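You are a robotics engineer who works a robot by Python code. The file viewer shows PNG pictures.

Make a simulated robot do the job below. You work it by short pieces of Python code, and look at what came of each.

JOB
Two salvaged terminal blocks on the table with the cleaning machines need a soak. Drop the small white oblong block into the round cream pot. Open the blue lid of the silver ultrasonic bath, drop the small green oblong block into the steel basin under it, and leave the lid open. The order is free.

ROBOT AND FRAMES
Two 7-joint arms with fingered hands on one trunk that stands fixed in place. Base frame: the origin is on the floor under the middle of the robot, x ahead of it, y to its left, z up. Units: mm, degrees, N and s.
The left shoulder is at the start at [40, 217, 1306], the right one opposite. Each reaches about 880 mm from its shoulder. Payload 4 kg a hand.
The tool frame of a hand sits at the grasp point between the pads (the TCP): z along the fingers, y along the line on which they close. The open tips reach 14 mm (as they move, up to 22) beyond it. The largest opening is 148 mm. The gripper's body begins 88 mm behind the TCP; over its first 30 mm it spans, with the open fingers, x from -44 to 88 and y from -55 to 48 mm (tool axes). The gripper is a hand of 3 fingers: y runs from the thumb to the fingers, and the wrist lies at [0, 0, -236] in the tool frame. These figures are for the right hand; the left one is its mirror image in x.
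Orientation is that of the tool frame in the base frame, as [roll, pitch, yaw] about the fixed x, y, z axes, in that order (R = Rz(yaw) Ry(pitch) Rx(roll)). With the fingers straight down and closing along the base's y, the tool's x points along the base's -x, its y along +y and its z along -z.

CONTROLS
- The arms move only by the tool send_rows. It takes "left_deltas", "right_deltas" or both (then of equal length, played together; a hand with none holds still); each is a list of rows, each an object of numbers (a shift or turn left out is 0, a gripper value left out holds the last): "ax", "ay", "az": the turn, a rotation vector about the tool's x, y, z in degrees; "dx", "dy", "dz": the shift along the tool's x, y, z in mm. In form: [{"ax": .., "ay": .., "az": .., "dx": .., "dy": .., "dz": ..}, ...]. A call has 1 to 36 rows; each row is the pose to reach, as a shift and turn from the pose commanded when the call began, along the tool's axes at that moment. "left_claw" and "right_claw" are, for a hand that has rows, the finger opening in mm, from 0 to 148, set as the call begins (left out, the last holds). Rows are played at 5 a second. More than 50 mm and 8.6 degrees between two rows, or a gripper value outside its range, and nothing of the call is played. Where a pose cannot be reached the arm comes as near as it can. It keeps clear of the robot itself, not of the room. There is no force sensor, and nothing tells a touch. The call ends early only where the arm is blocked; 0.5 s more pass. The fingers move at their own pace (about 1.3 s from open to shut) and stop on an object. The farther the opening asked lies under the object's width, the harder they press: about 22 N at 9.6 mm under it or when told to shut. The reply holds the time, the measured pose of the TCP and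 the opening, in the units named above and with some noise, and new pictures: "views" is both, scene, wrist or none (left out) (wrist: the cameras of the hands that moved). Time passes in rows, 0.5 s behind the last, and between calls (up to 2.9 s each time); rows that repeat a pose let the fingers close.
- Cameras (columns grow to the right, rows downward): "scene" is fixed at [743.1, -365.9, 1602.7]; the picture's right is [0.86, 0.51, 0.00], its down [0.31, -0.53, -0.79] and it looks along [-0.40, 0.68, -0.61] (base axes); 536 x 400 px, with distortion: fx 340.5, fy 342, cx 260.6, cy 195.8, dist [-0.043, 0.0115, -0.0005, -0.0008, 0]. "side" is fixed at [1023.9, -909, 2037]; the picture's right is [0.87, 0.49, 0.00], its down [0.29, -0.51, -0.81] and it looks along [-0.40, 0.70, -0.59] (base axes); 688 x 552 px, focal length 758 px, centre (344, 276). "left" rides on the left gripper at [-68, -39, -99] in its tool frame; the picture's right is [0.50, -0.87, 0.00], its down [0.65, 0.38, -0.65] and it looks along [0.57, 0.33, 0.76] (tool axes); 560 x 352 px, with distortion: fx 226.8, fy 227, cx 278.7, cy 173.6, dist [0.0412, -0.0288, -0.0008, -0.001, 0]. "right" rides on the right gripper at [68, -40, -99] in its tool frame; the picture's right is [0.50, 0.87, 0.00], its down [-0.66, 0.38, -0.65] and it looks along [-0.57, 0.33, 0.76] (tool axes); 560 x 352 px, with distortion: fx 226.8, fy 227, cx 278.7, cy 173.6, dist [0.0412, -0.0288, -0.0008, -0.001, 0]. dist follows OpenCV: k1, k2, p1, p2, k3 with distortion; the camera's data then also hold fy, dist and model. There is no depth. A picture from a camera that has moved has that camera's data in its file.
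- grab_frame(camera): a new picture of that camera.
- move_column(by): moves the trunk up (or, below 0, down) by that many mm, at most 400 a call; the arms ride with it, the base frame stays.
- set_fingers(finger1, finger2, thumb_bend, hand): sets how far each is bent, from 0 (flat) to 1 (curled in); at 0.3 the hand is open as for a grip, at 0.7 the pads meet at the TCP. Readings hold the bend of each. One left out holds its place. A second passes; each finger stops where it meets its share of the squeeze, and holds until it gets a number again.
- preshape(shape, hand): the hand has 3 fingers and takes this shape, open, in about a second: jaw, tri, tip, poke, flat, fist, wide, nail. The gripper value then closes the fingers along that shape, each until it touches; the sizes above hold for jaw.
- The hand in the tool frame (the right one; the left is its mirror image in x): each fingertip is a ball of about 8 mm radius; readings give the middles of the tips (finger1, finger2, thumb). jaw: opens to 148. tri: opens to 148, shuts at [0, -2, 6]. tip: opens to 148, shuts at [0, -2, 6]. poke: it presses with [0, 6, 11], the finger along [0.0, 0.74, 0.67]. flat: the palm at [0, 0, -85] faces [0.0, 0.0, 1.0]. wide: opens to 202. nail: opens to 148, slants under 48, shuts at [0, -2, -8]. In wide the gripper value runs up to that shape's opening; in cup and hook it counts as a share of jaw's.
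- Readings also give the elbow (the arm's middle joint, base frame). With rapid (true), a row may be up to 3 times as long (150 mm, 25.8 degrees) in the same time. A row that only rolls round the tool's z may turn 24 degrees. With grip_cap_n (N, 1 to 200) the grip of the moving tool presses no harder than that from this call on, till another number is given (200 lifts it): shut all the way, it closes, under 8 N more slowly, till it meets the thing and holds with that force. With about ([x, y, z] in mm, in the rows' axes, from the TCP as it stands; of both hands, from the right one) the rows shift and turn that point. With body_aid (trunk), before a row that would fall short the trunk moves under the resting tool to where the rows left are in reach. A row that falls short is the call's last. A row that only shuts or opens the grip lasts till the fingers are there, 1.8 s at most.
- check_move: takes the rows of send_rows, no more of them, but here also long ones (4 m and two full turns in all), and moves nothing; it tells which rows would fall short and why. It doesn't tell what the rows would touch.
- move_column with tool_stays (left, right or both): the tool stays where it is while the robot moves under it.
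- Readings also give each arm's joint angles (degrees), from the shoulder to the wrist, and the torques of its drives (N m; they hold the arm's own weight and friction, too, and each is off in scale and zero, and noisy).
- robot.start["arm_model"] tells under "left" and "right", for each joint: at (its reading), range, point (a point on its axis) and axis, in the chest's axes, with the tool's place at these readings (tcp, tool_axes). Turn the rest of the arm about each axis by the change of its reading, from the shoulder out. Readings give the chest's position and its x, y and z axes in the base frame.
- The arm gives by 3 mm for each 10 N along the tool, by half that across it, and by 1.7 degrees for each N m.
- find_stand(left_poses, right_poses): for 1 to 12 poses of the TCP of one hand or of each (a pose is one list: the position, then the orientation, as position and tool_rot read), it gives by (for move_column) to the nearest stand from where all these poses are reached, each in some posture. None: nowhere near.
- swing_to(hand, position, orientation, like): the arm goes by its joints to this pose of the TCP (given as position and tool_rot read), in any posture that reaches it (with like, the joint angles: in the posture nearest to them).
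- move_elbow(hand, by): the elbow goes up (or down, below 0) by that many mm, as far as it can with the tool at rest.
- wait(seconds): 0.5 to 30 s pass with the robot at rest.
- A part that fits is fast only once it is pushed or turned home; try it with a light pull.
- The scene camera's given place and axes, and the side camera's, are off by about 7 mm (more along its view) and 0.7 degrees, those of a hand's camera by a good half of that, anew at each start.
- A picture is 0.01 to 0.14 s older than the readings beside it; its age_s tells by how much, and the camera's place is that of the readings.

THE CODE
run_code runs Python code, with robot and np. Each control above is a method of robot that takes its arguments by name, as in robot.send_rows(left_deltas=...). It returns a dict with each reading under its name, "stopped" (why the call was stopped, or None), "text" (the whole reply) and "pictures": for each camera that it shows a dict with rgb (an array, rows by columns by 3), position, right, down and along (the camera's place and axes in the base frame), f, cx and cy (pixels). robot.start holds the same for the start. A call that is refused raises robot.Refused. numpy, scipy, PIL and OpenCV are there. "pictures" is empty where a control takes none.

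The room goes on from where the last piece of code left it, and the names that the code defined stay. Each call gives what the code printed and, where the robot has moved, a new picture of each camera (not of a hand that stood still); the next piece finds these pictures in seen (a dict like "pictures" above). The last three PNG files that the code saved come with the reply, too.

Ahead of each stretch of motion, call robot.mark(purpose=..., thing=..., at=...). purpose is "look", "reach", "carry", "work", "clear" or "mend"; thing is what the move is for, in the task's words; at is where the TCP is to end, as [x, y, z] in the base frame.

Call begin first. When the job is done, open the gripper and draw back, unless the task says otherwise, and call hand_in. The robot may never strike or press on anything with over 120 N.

Request:
begin()

```text
The code runs in /workdir/runs/start0.
t: 0.0
left_position: [316.7, 363.2, 1266.5]
left_tool_rot: [-179.8, 0.0, -179.7]
left_width: 148.1
left_shape: jaw
left_bend: [0.3, 0.3, 0.3]
left_fingertips: [[-70.7, 41.2, 5.6], [71.8, 40.6, 5.9], [0.3, -81.7, 6.6]]
left_joint angles: [-7.3, 118.6, 28.9, 123.3, -90.7, 109.1, -82.5]
left_joint torques: [5.62, 12.43, 6.36, -1.97, -0.04, -0.13, 0.1]
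left_elbow: [90.6, 529.4, 1488.4]
right_position: [382.8, 9.1, 1259.3]
right_tool_rot: [180.0, -0.1, 179.9]
right_width: 148.0
right_shape: jaw
right_bend: [0.3, 0.3, 0.3]
right_fingertips: [[71.1, 40.8, 6.7], [-70.6, 41.1, 6.4], [-0.3, -81.5, 6.0]]
right_joint angles: [108.4, 12.0, -76.0, 104.2, -113.3, 127.7, 141.3]
right_joint torques: [15.05, 2.7, 5.68, -0.54, 0.06, 0.17, -0.11]
right_elbow: [383.1, -263.7, 1429.7]
trunk travel left (down, up): [-475.0, 31.0]
chest position: [4.2, 3.1, 1305.3]
chest axes: [[1.0, 0.0002, -0.0035], [-0.0002, 1.0, -0.0017], [0.0035, 0.0017, 1.0]]
at 0 s; pictures: scene, right, left, side
```

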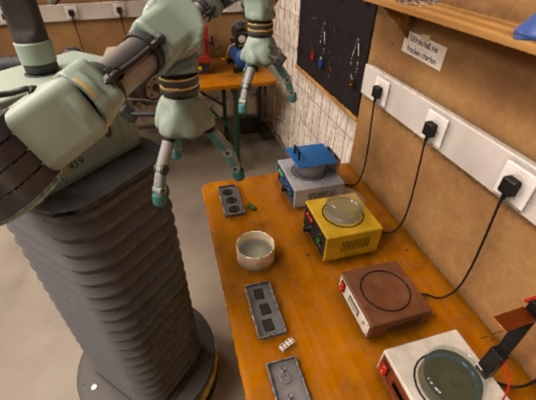

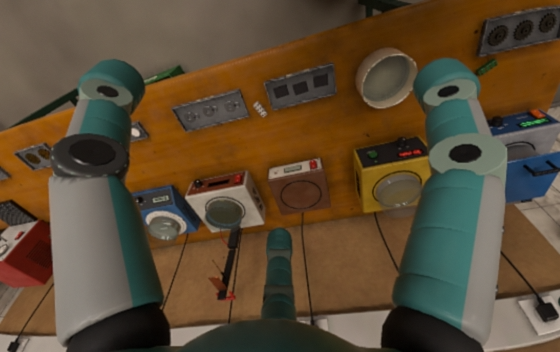

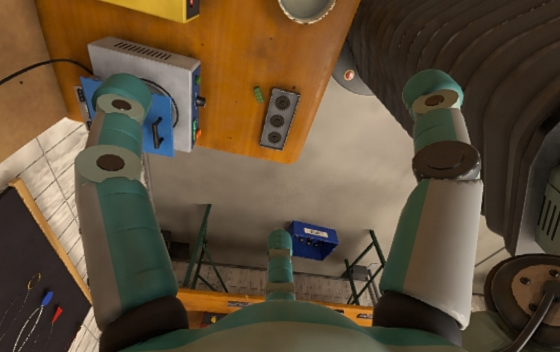

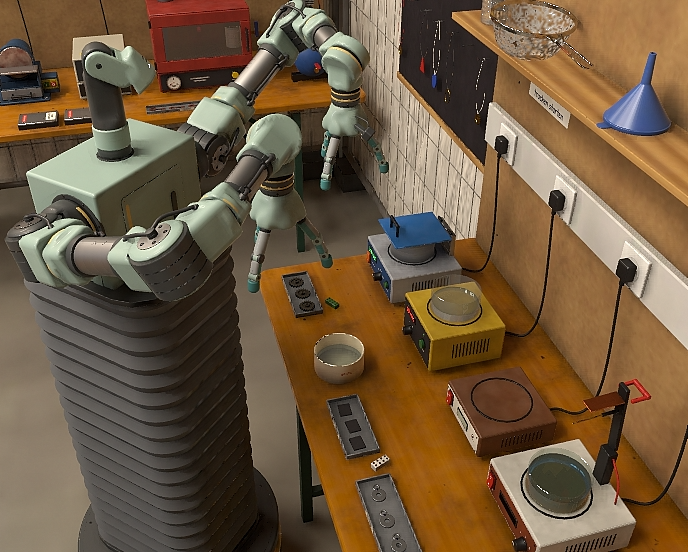

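```python
import numpy as np, cv2, json
from PIL import Image
S=robot.start
print(S.keys())
for k,v in S['pictures'].items():
    print(k,{a:b for a,b in v.items() if a!='rgb'})
print(json.dumps(S['arm_model'],default=str))
def crop(p,box,name,s=5):
    im=Image.fromarray(p['rgb'] if isinstance(p,dict) else p).crop(box)
    im=im.resize((im.width*s,im.height*s),Image.BICUBIC); im.save(name)
P0=S['pictures']
crop(P0['side'],(270,190,510,400),'a.png',5)
crop(P0['scene'],(200,130,400,290),'b.png',6)
crop(P0['left'],(60,0,340,180),'c.png',5)
```

```text
dict_keys(['stopped', 'text', 't', 'left_position', 'left_tool_rot', 'left_width', 'left_shape', 'left_bend', 'left_fingertips', 'left_joint angles', 'left_joint torques', 'left_elbow', 'right_position', 'right_tool_rot', 'right_width', 'right_shape', 'right_bend', 'right_fingertips', 'right_joint angles', 'right_joint torques', 'right_elbow', 'trunk travel left (down, up)', 'chest position', 'chest axes', 'pictures', 'arm_model'])
scene {'position': array([ 743.1, -365.9, 1602.7]), 'right': array([0.8608, 0.5089, 0.    ]), 'down': array([ 0.3126, -0.5287, -0.7891]), 'along': array([-0.4016,  0.6793, -0.6142]), 'f': 340.5, 'cx': 260.6, 'cy': 195.8, 'fy': 342.0, 'dist': array([-0.043 ,  0.0115, -0.0005, -0.0008,  0.    ]), 'model': 'radial', 'age_s': 0.099}
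right {'position': array([ 313.9,  -29.8, 1359.1]), 'right': array([-5.005e-01,  8.657e-01,  3.000e-04]), 'down': array([0.6559, 0.3789, 0.653 ]), 'along': array([ 0.5652,  0.327 , -0.7574]), 'f': 226.8, 'cx': 278.7, 'cy': 173.6, 'fy': 227.0, 'dist': array([ 0.0412, -0.0288, -0.0008, -0.001 ,  0.    ]), 'model': 'radial', 'age_s': 0.018}
left {'position': array([ 385.8,  323.8, 1365.3]), 'right': array([-0.4968, -0.8678,  0.0024]), 'down': array([-0.6569,  0.3777,  0.6526]), 'along': array([-0.5673,  0.3227, -0.7577]), 'f': 226.8, 'cx': 278.7, 'cy': 173.6, 'fy': 227.0, 'dist': array([ 0.0412, -0.0288, -0.0008, -0.001 ,  0.    ]), 'model': 'radial', 'age_s': 0.028}
side {'position': array([1023.9, -909. , 2037. ]), 'right': array([0.8701, 0.4928, 0.    ]), 'down': array([ 0.2905, -0.513 , -0.8078]), 'along': array([-0.3981,  0.7029, -0.5895]), 'f': 758.3, 'cx': 344.0, 'cy': 276.0, 'age_s': 0.067}
{"left": {"at": [-7.29, 118.55, 28.87, 123.32, -90.75, 109.13, -82.46], "range": [[-66.0, 170.0], [-23.0, 147.0], [-147.0, 147.0], [2.0, 144.0], [-164.0, 164.0], [-164.0, 164.0], [-172.0, 172.0]], "point": [[35.4, 144.2, 1.2], [35.4, 214.4, 1.3], [41.8, 310.5, 53.4], [84.6, 527.9, 184.5], [166.9, 486.1, 201.6], [306.2, 358.5, 201.5], [306.6, 358.6, 146.5]], "axis": [[0.0, -1.0, -0.0017], [0.9924, 0.0002, -0.1234], [-0.059, -0.8776, -0.4758], [0.3842, 0.42, -0.8222], [-0.7375, 0.6754, 0.0004], [0.1078, 0.858, 0.5023], [-0.0069, -0.0016, 1.0]], "slides": [false, false, false, false, false, false, false], "tcp": [307.8, 358.9, -34.2], "tool_axes": [[-1.0, -0.0028, -0.0069], [-0.0028, 1.0, 0.0016], [0.0069, 0.0016, -1.0]]}, "right": {"at": [108.43, 12.04, -75.98, 104.18, -113.25, 127.66, 141.26], "range": [[-66.0, 170.0], [-23.0, 147.0], [-147.0, 147.0], [2.0, 144.0], [-164.0, 164.0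], [-164.0, 164.0], [-172.0, 172.0]], "point": [[35.4, -148.6, 0.7], [35.4, -218.8, 0.6], [136.9, -241.7, 34.8], [377.3, -266.6, 123.5], [394.8, -179.4, 153.5], [372.9, 3.9, 193.2], [373.1, 4.1, 138.2]], "axis": [[0.0, -1.0, -0.0017], [0.3195, 0.0016, -0.9476], [0.9267, -0.2091, 0.3122], [-0.3579, -0.2385, 0.9028], [-0.1162, 0.9707, 0.2104], [-0.6729, 0.5435, -0.5019], [0.005, 0.0031, -1.0]], "slides": [false, false, false, false, false, false, false], "tcp": [374.0, 4.7, -42.5], "tool_axes": [[-1.0, 0.0, -0.005], [0.0, 1.0, 0.0031], [0.005, 0.0031, -1.0]]}}
at 0 s; pictures: a.png, b.png, c.png
```

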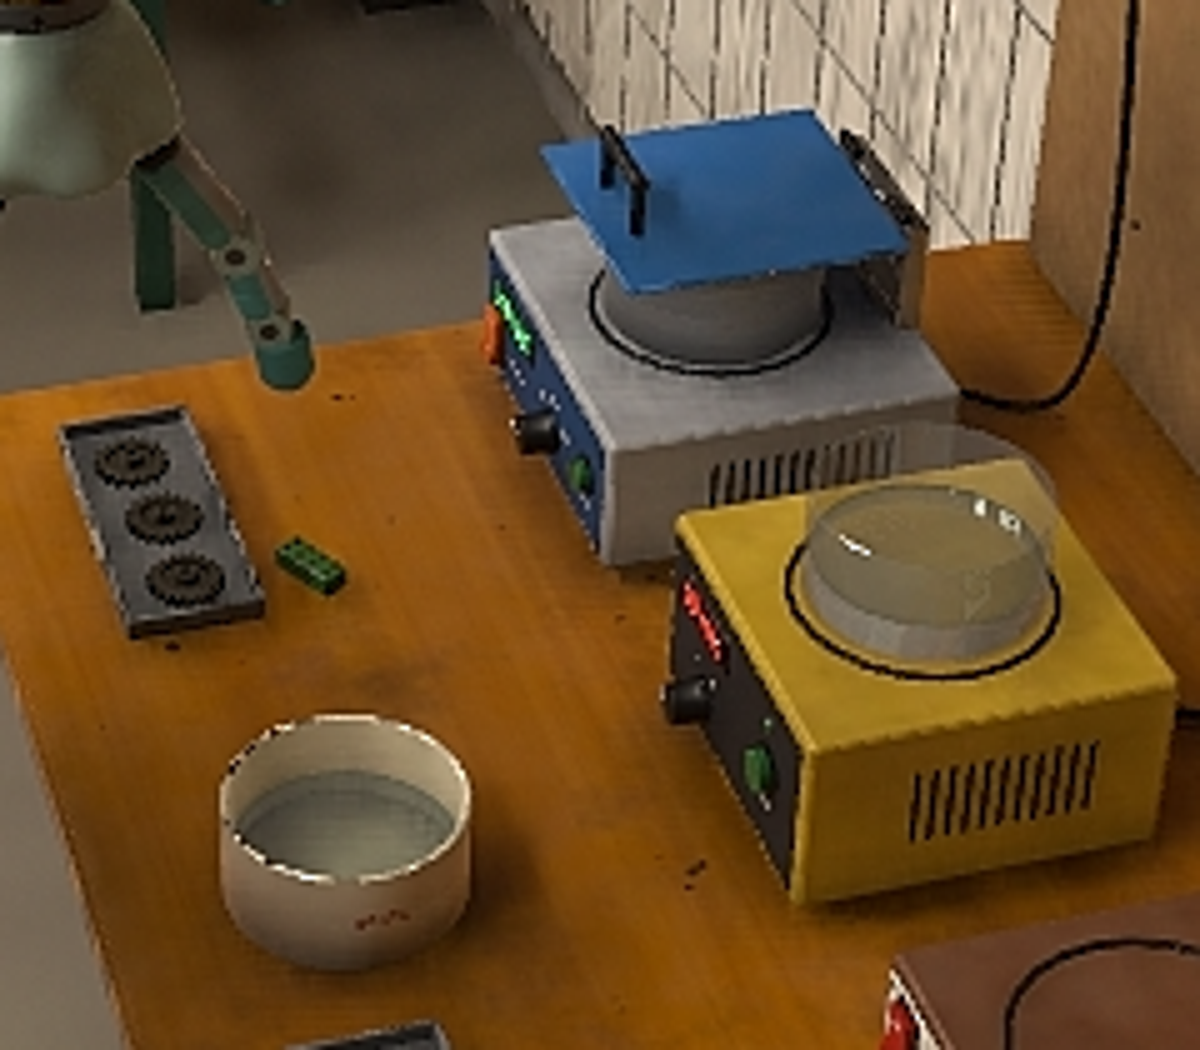

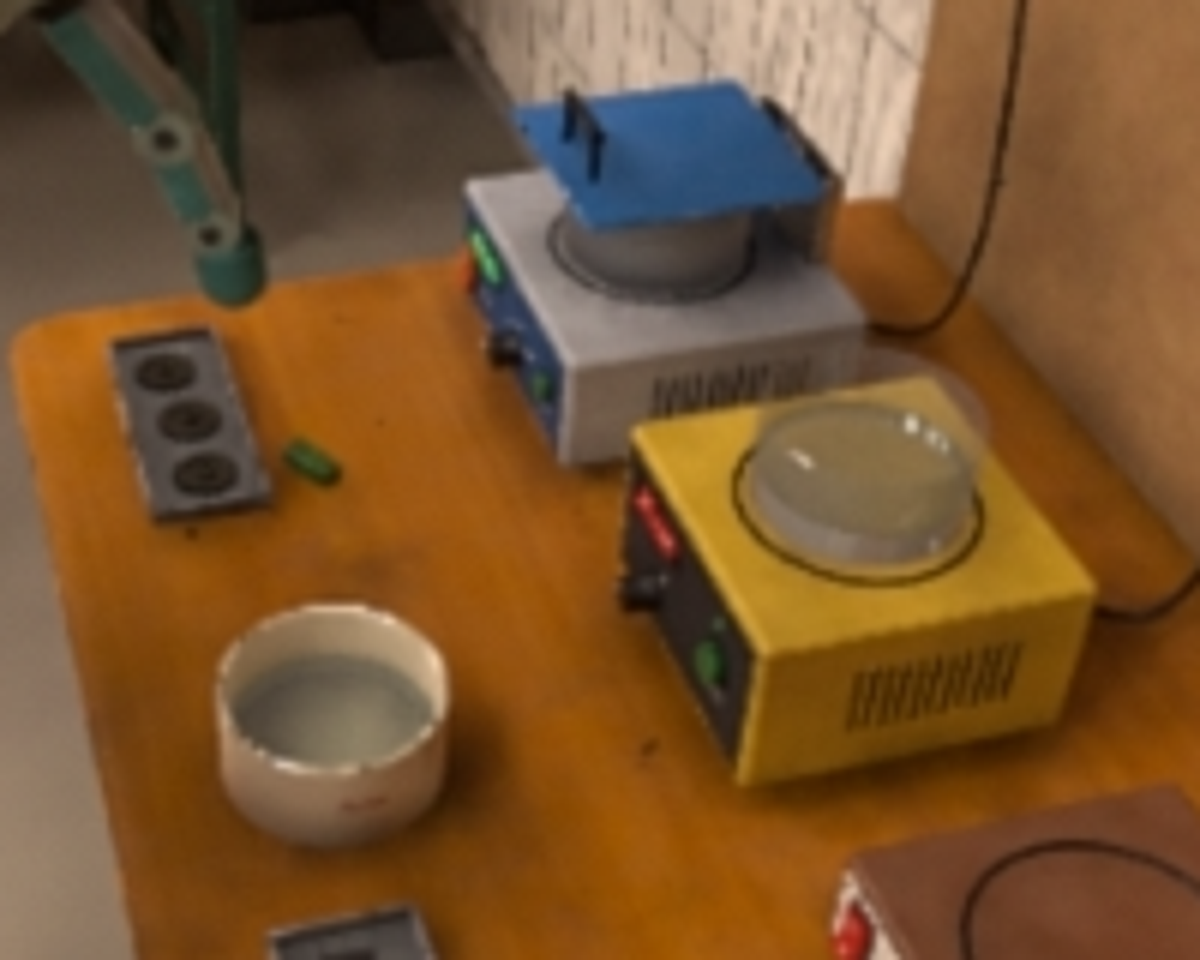

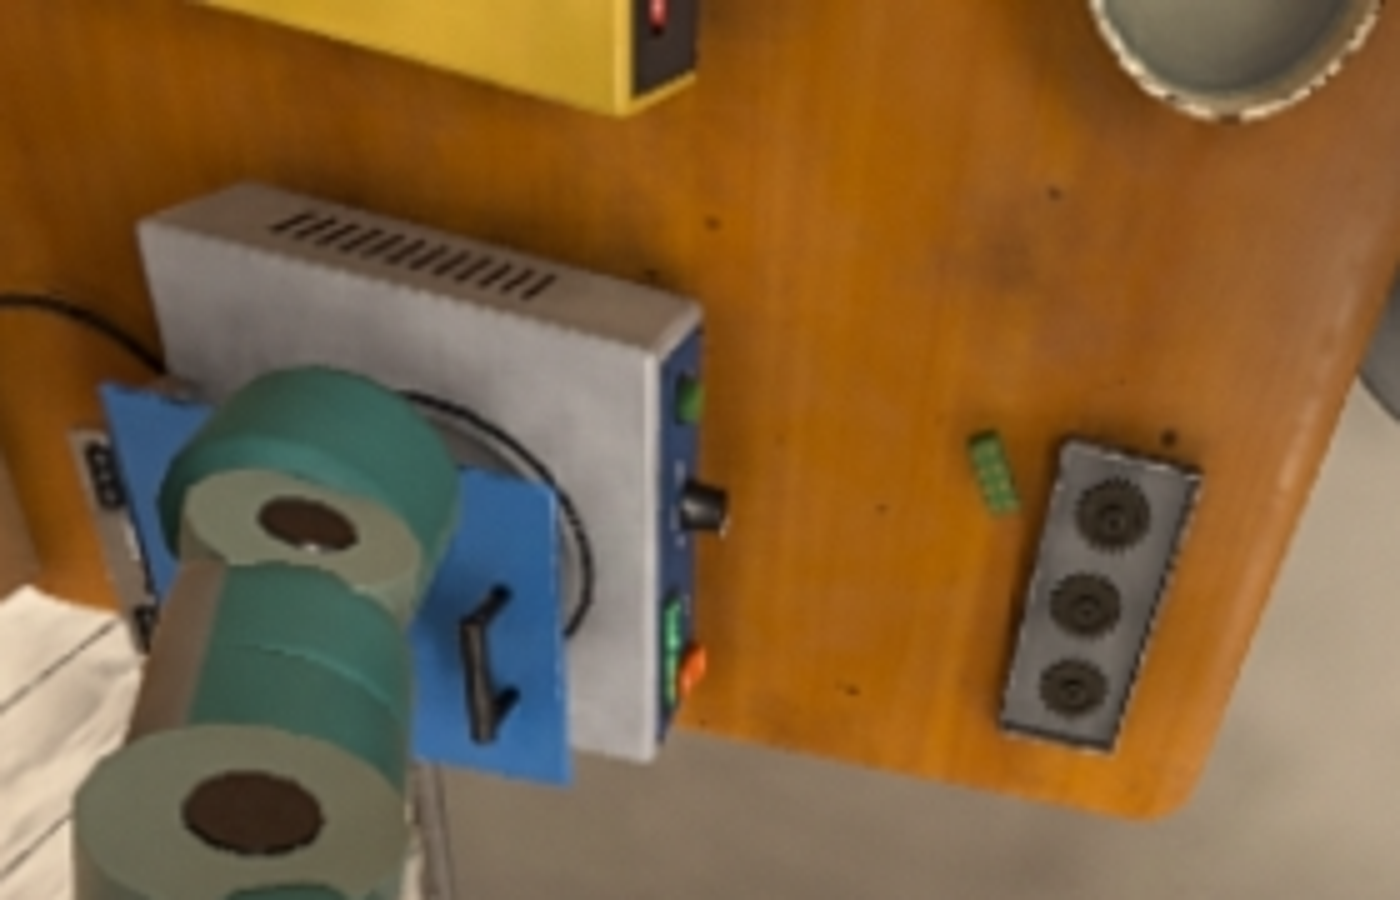

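```python
def avg(cam,n=6):
    ps=[robot.grab_frame(camera=cam)['pictures'][cam] for i in range(n)]
    p=dict(ps[-1]); p['rgb']=np.mean([q['rgb'].astype(float) for q in ps],0).round().astype(np.uint8)
    for k in ['position','right','down','along']:
        p[k]=np.mean([q[k] for q in ps],0)
    return p
A0={c:avg(c) for c in ['scene','side','left','right']}
for k,v in A0.items(): print(k,{a:b for a,b in v.items() if a!='rgb'})
def cropg(p,box,name,s=6,step=10):
    rgb=p['rgb'] if isinstance(p,dict) else p
    x0,y0,x1,y1=box
    im=cv2.resize(rgb[y0:y1,x0:x1],None,fx=s,fy=s,interpolation=cv2.INTER_CUBIC).copy()
    for x in range((x0//step+1)*step,x1,step):
        X=int((x-x0+0.5)*s); cv2.line(im,(X,0),(X,8),(255,255,255),1); cv2.putText(im,str(x),(X-12,20),0,0.4,(255,255,255),1)
    for y in range((y0//step+1)*step,y1,step):
        Y=int((y-y0+0.5)*s); cv2.line(im,(0,Y),(8,Y),(255,255,255),1); cv2.putText(im,str(y),(10,Y+4),0,0.4,(255,255,255),1)
    Image.fromarray(im).save(name)
cropg(A0['right'],(160,30,360,220),'a.png',6)
cropg(A0['right'],(340,0,560,220),'b.png',6)
cropg(A0['side'],(300,320,520,552),'c.png',5)
```

```text
scene {'position': array([ 743.1, -365.9, 1602.7]), 'right': array([0.8608, 0.5089, 0.    ]), 'down': array([ 0.3126, -0.5287, -0.7891]), 'along': array([-0.4016,  0.6793, -0.6142]), 'f': 340.5, 'cx': 260.6, 'cy': 195.8, 'fy': 342.0, 'dist': array([-0.043 ,  0.0115, -0.0005, -0.0008,  0.    ]), 'model': 'radial', 'age_s': 0.099}
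side {'position': array([1023.9, -909. , 2037. ]), 'right': array([0.8701, 0.4928, 0.    ]), 'down': array([ 0.2905, -0.513 , -0.8078]), 'along': array([-0.3981,  0.7029, -0.5895]), 'f': 758.3, 'cx': 344.0, 'cy': 276.0, 'age_s': 0.067}
left {'position': array([ 385.8,  323.8, 1365.3]), 'right': array([-0.4968, -0.8678,  0.0024]), 'down': array([-0.6569,  0.3777,  0.6526]), 'along': array([-0.5673,  0.3227, -0.7577]), 'f': 226.8, 'cx': 278.7, 'cy': 173.6, 'fy': 227.0, 'dist': array([ 0.0412, -0.0288, -0.0008, -0.001 ,  0.    ]), 'model': 'radial', 'age_s': 0.028}
right {'position': array([ 313.9,  -29.8, 1359.1]), 'right': array([-5.005e-01,  8.657e-01,  3.000e-04]), 'down': array([0.6559, 0.3789, 0.653 ]), 'along': array([ 0.5652,  0.327 , -0.7574]), 'f': 226.8, 'cx': 278.7, 'cy': 173.6, 'fy': 227.0, 'dist': array([ 0.0412, -0.0288, -0.0008, -0.001 ,  0.    ]), 'model': 'radial', 'age_s': 0.018}
at 0 s; pictures: a.png, b.png, c.png
```

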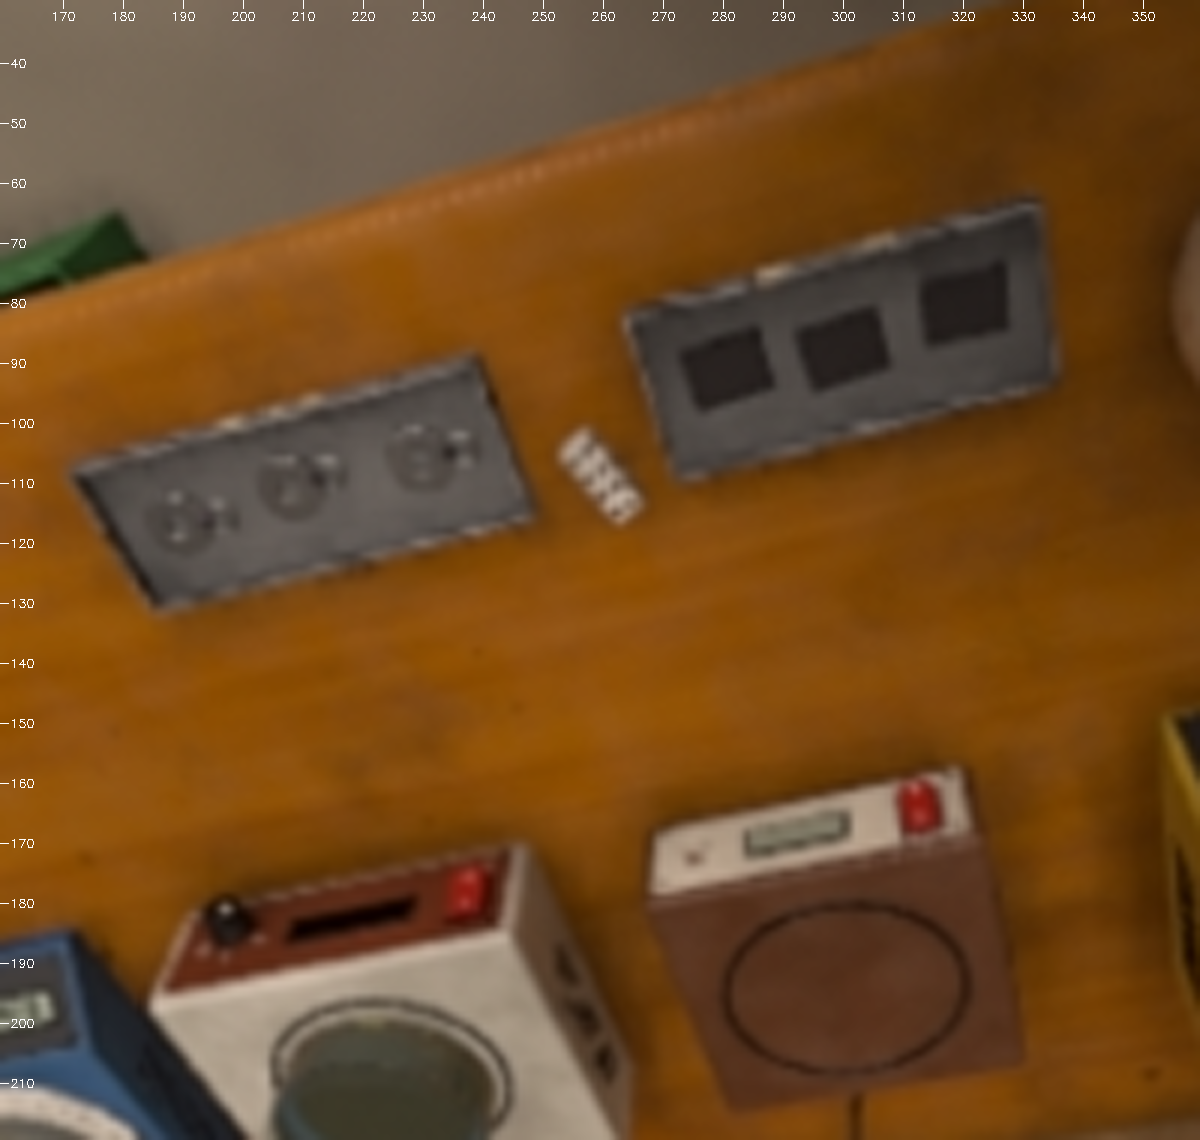

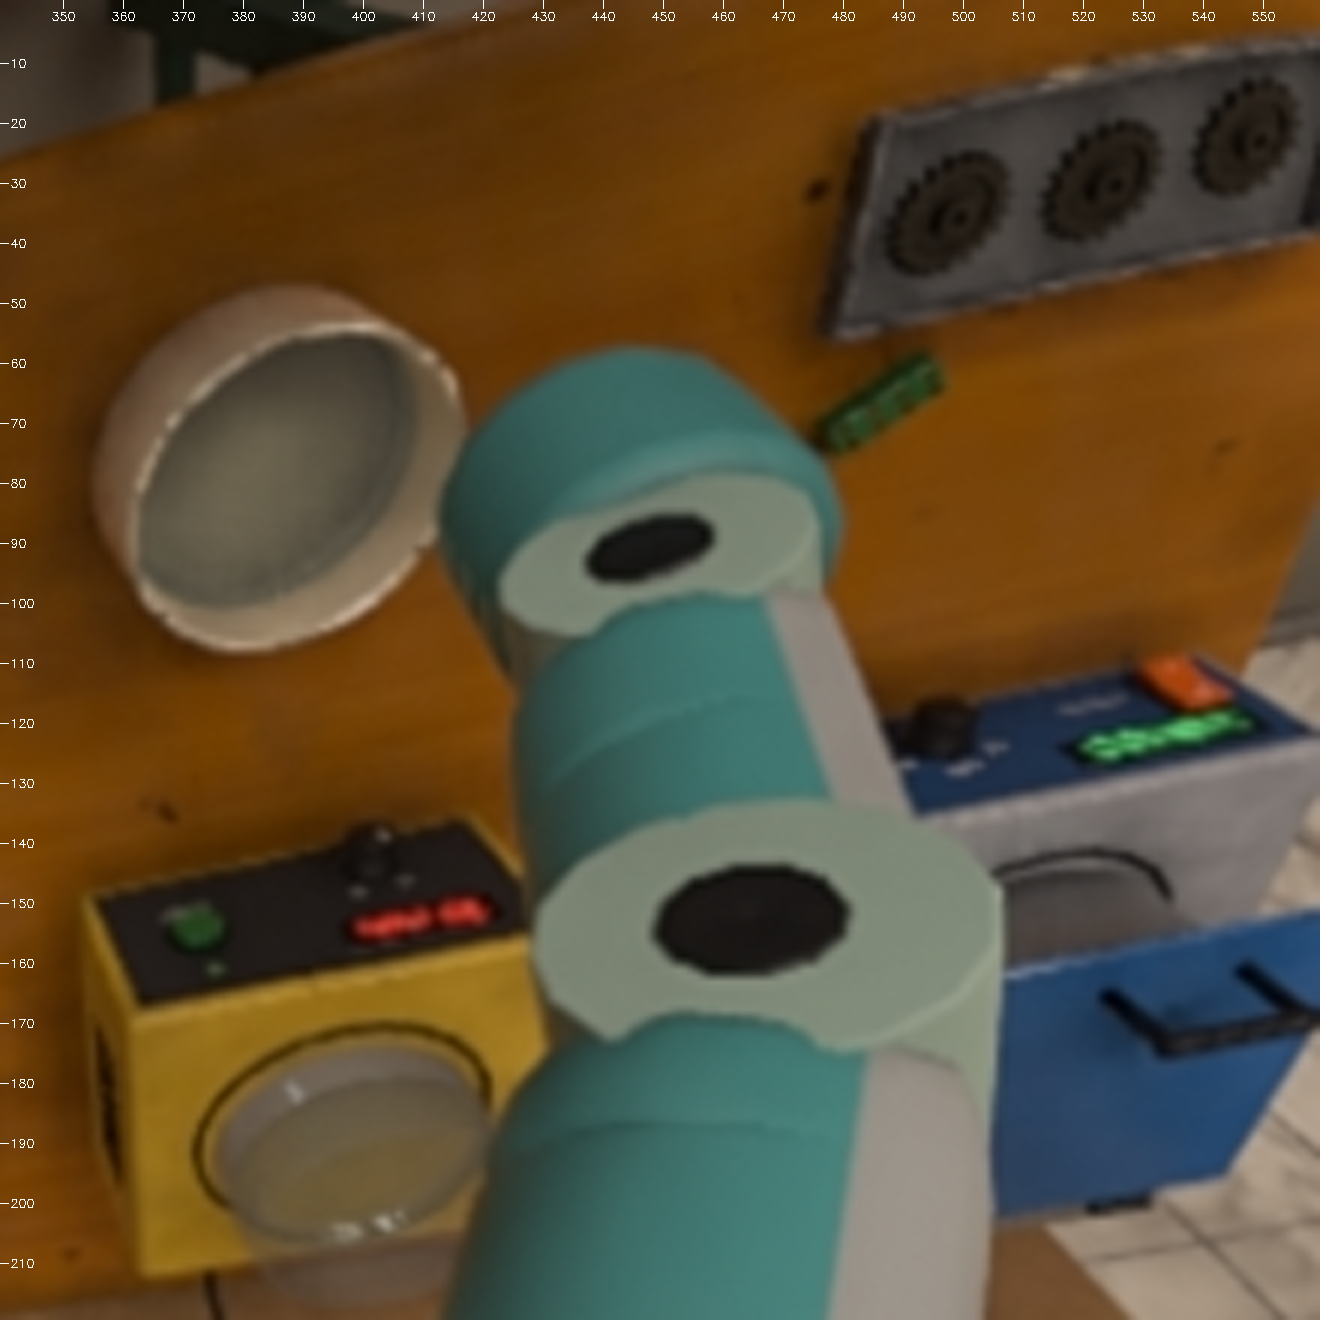

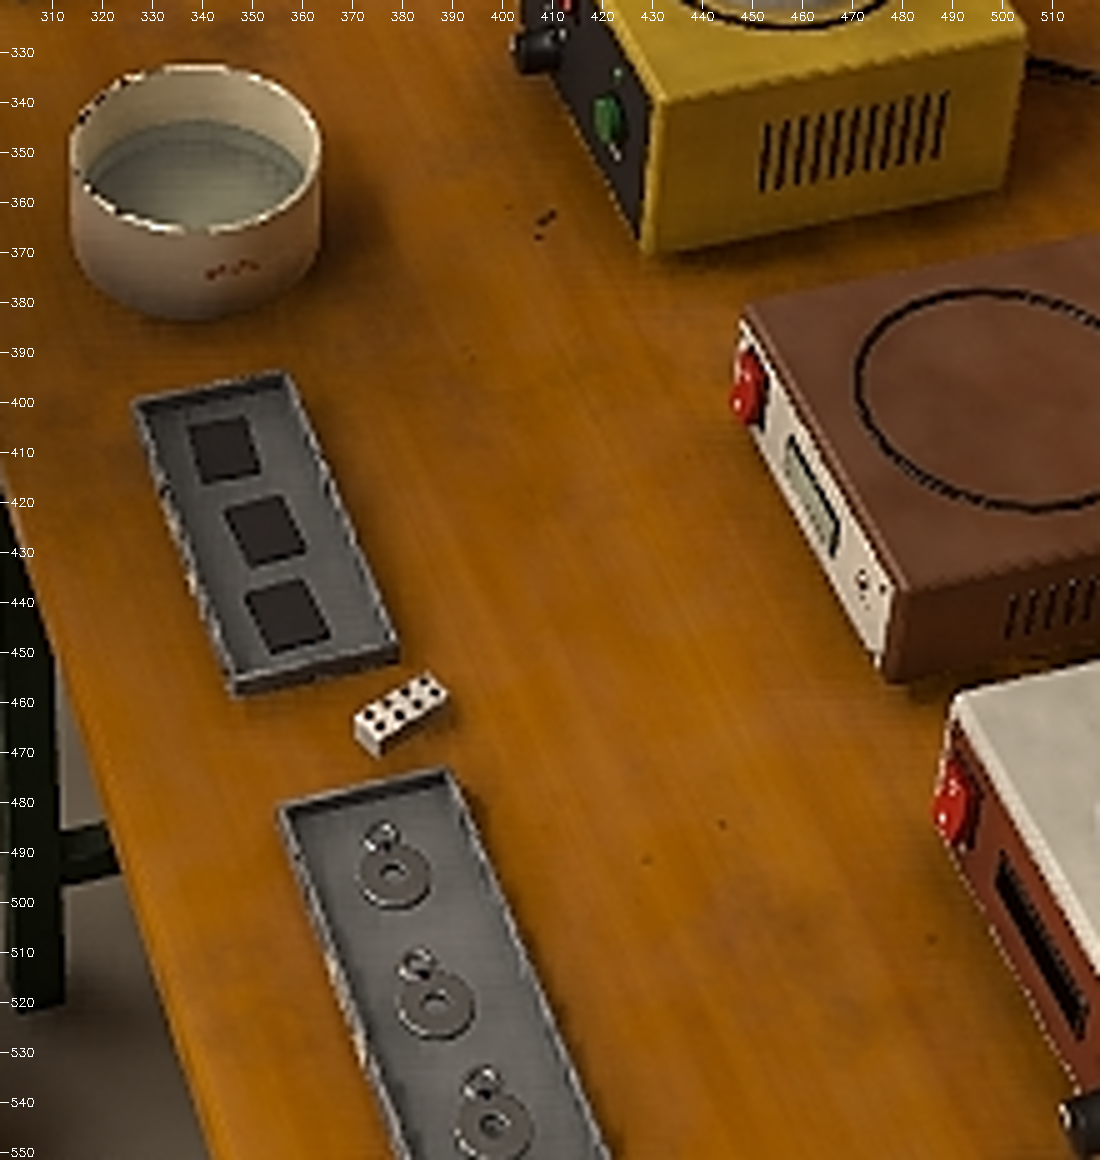

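```python
cropg(A0['side'],(355,200,475,310),'a.png',10,5)
cropg(A0['scene'],(268,135,358,215),'b.png',13,5)
cropg(A0['left'],(65,25,215,165),'c.png',8,5)
```

```text
at 0 s; pictures: a.png, b.png, c.png
```

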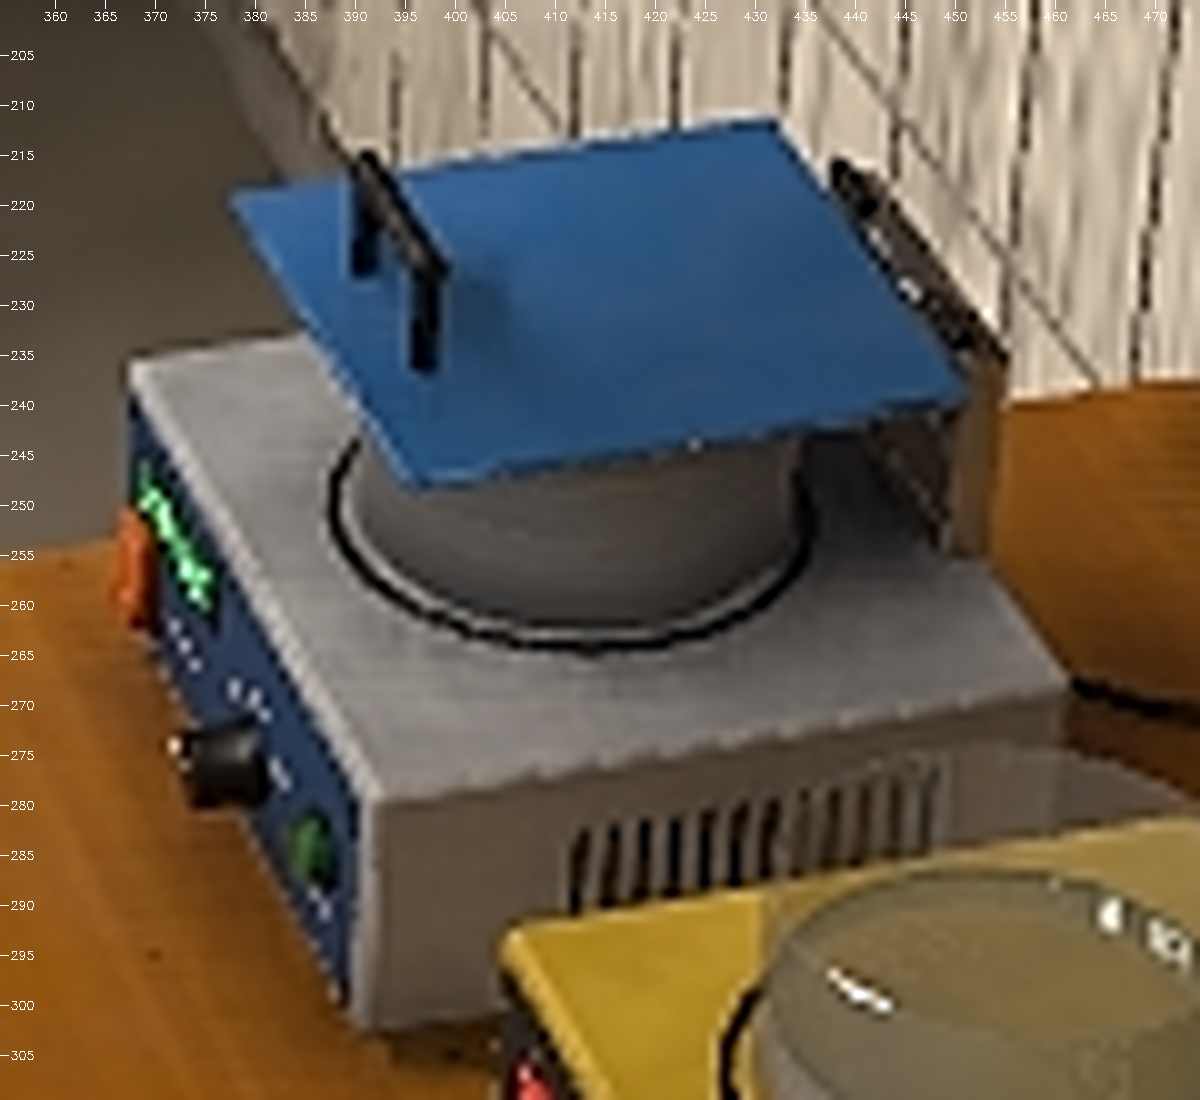

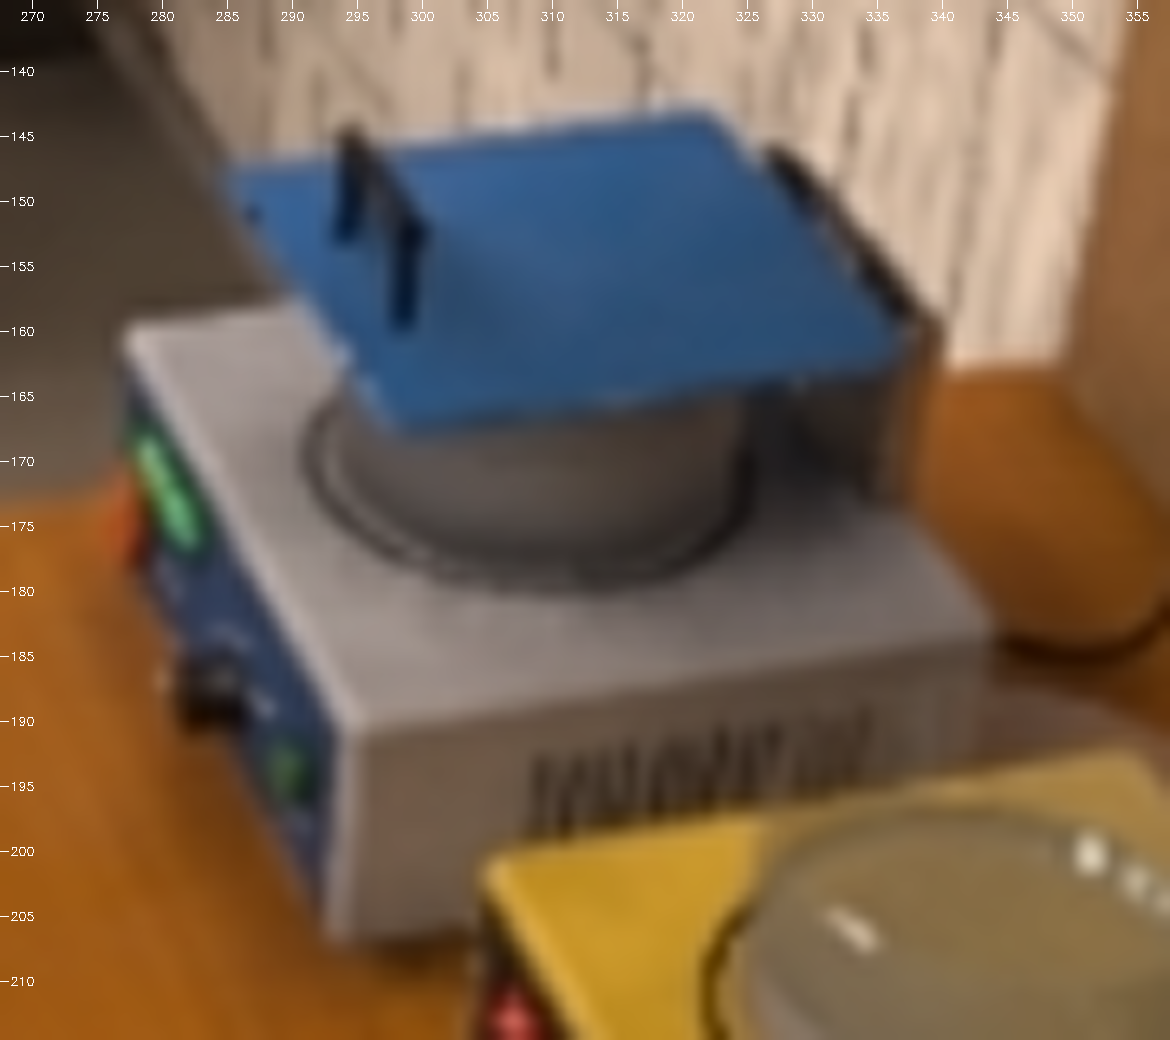

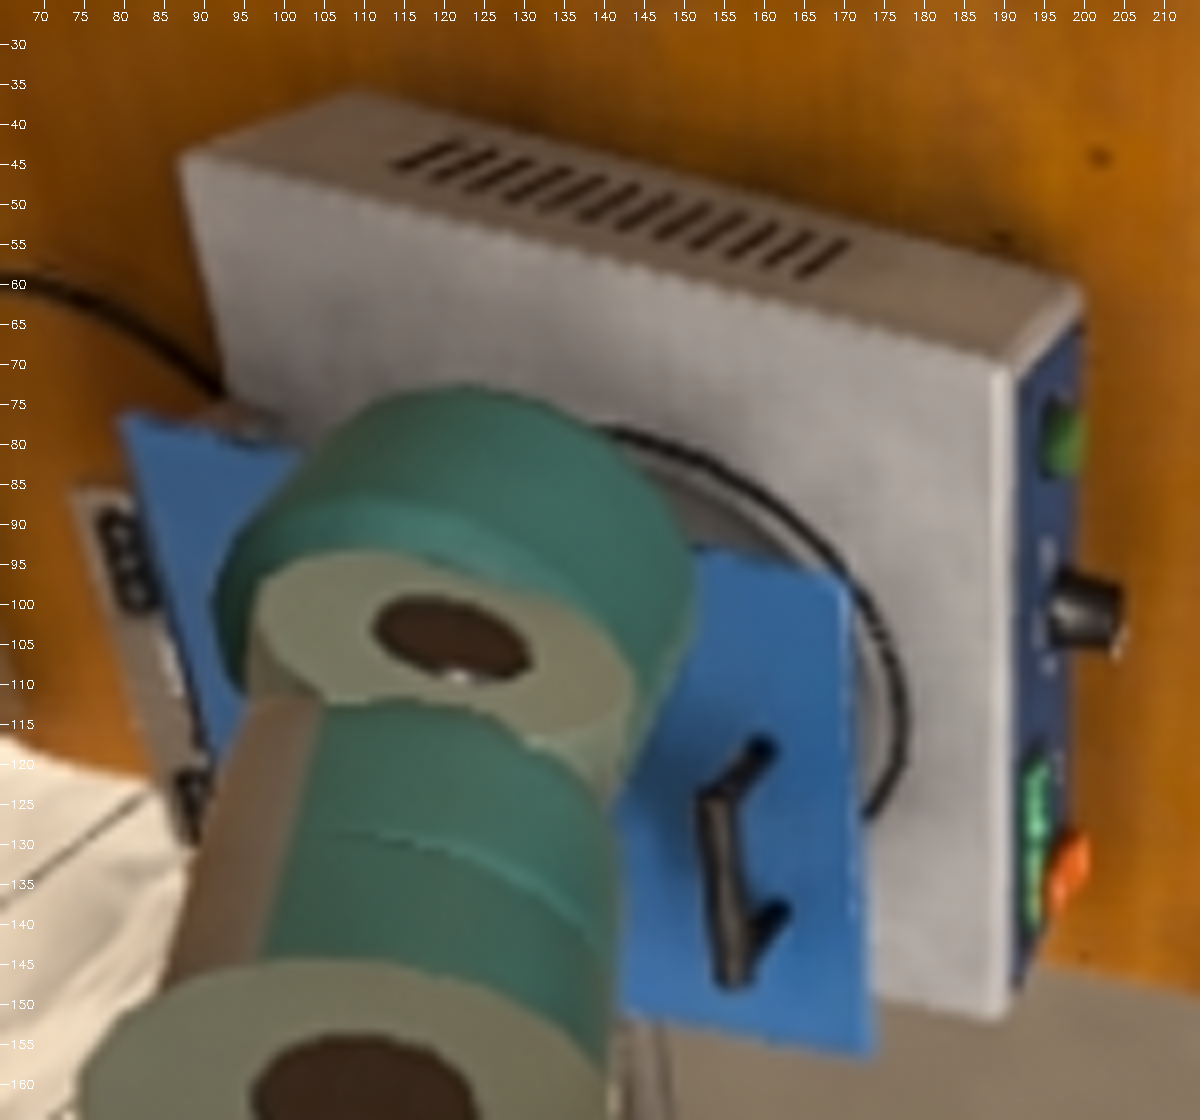

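```python
cropg(A0['side'],(270,262,380,390),'a.png',9,5)
cropg(A0['scene'],(205,178,290,275),'b.png',12,5)
cropg(A0['left'],(225,70,320,165),'c.png',12,5)
```

```text
at 0 s; pictures: a.png, b.png, c.png
```

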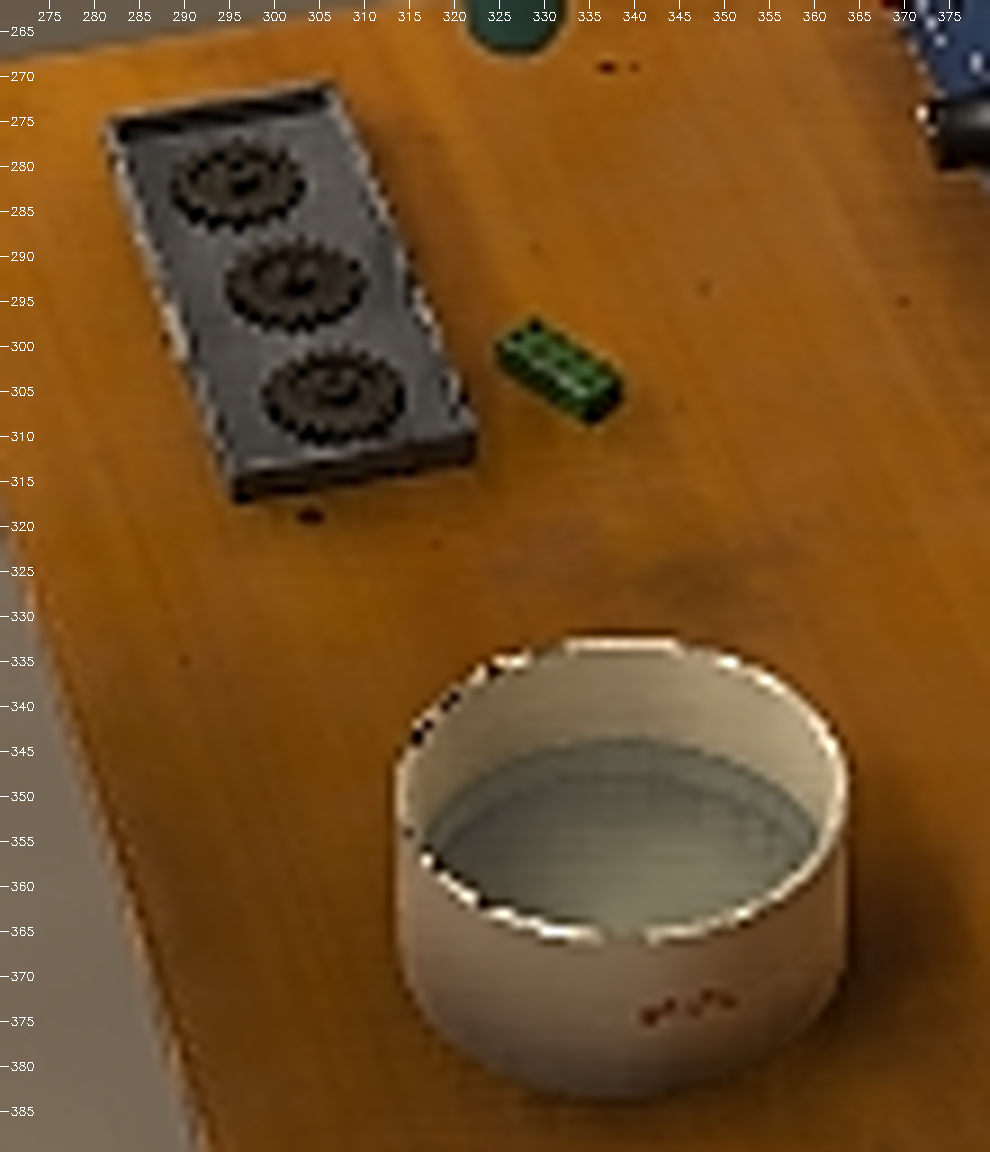

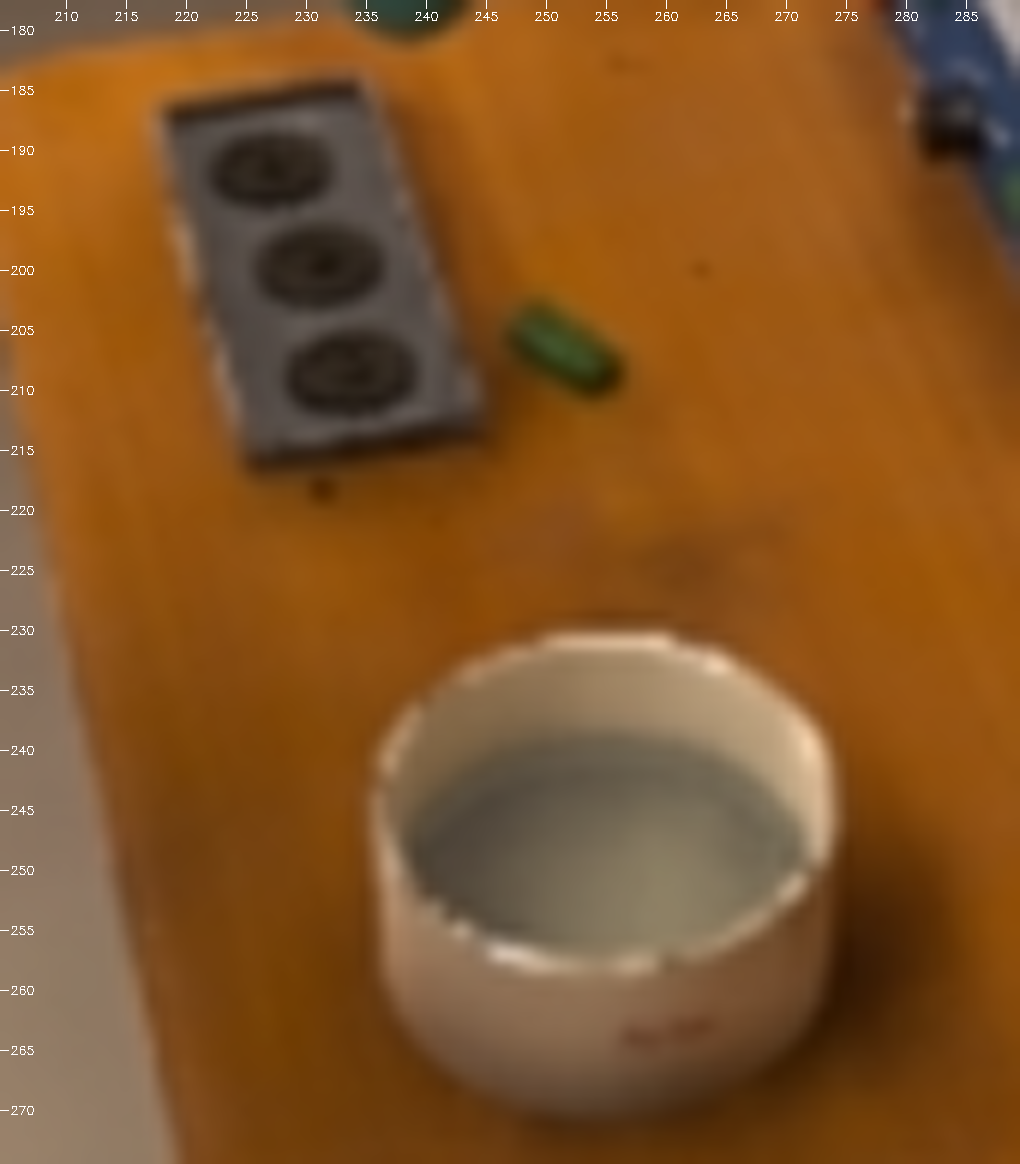

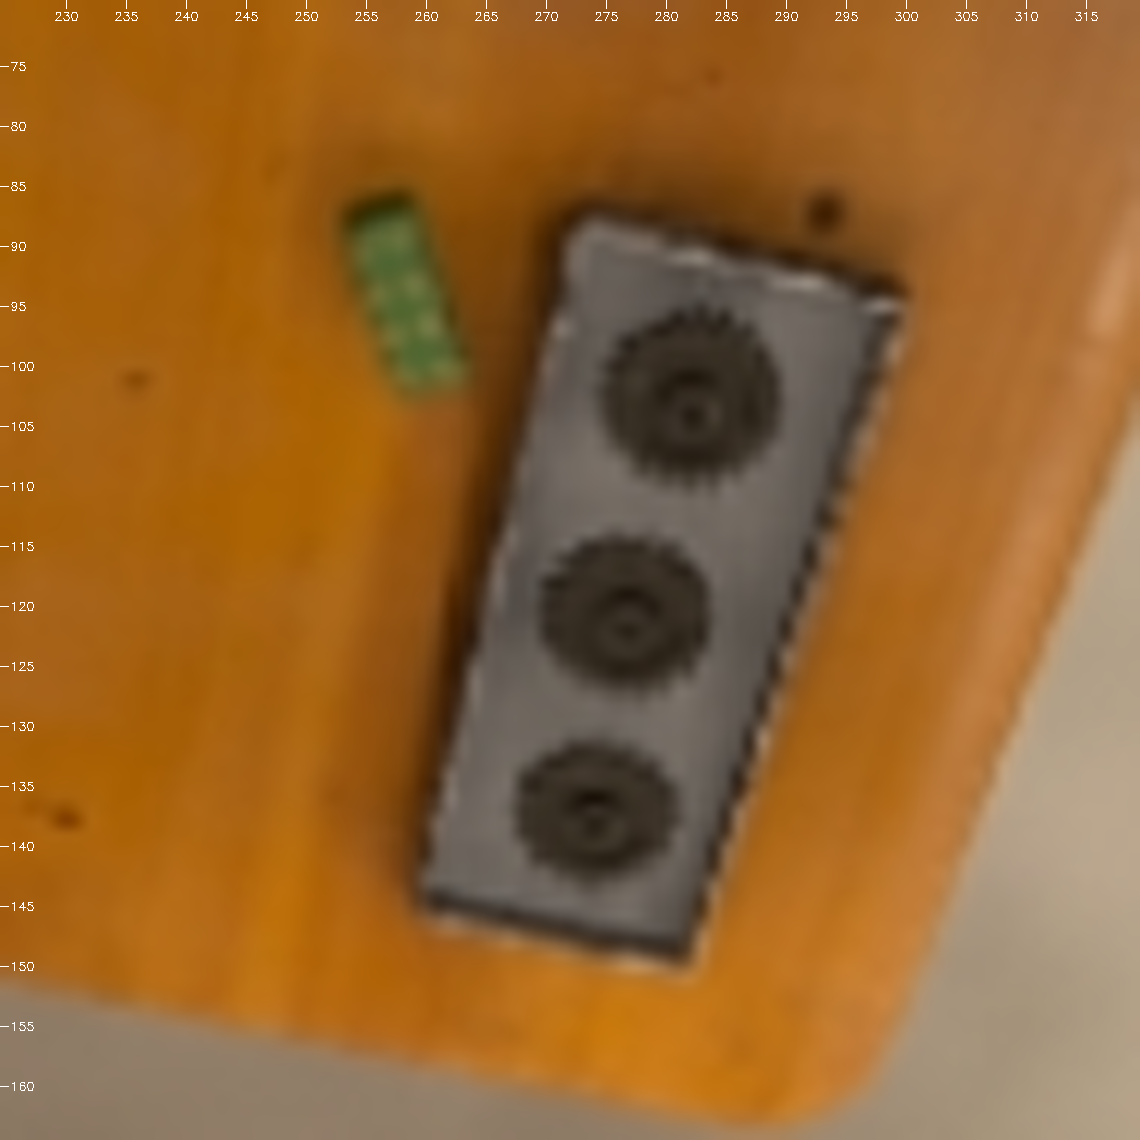

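```python
cropg(A0['side'],(320,385,420,495),'a.png',11,5)
cropg(A0['scene'],(235,275,325,385),'b.png',11,5)
cropg(A0['right'],(225,70,300,130),'c.png',16,5)
```

```text
at 0 s; pictures: a.png, b.png, c.png
```

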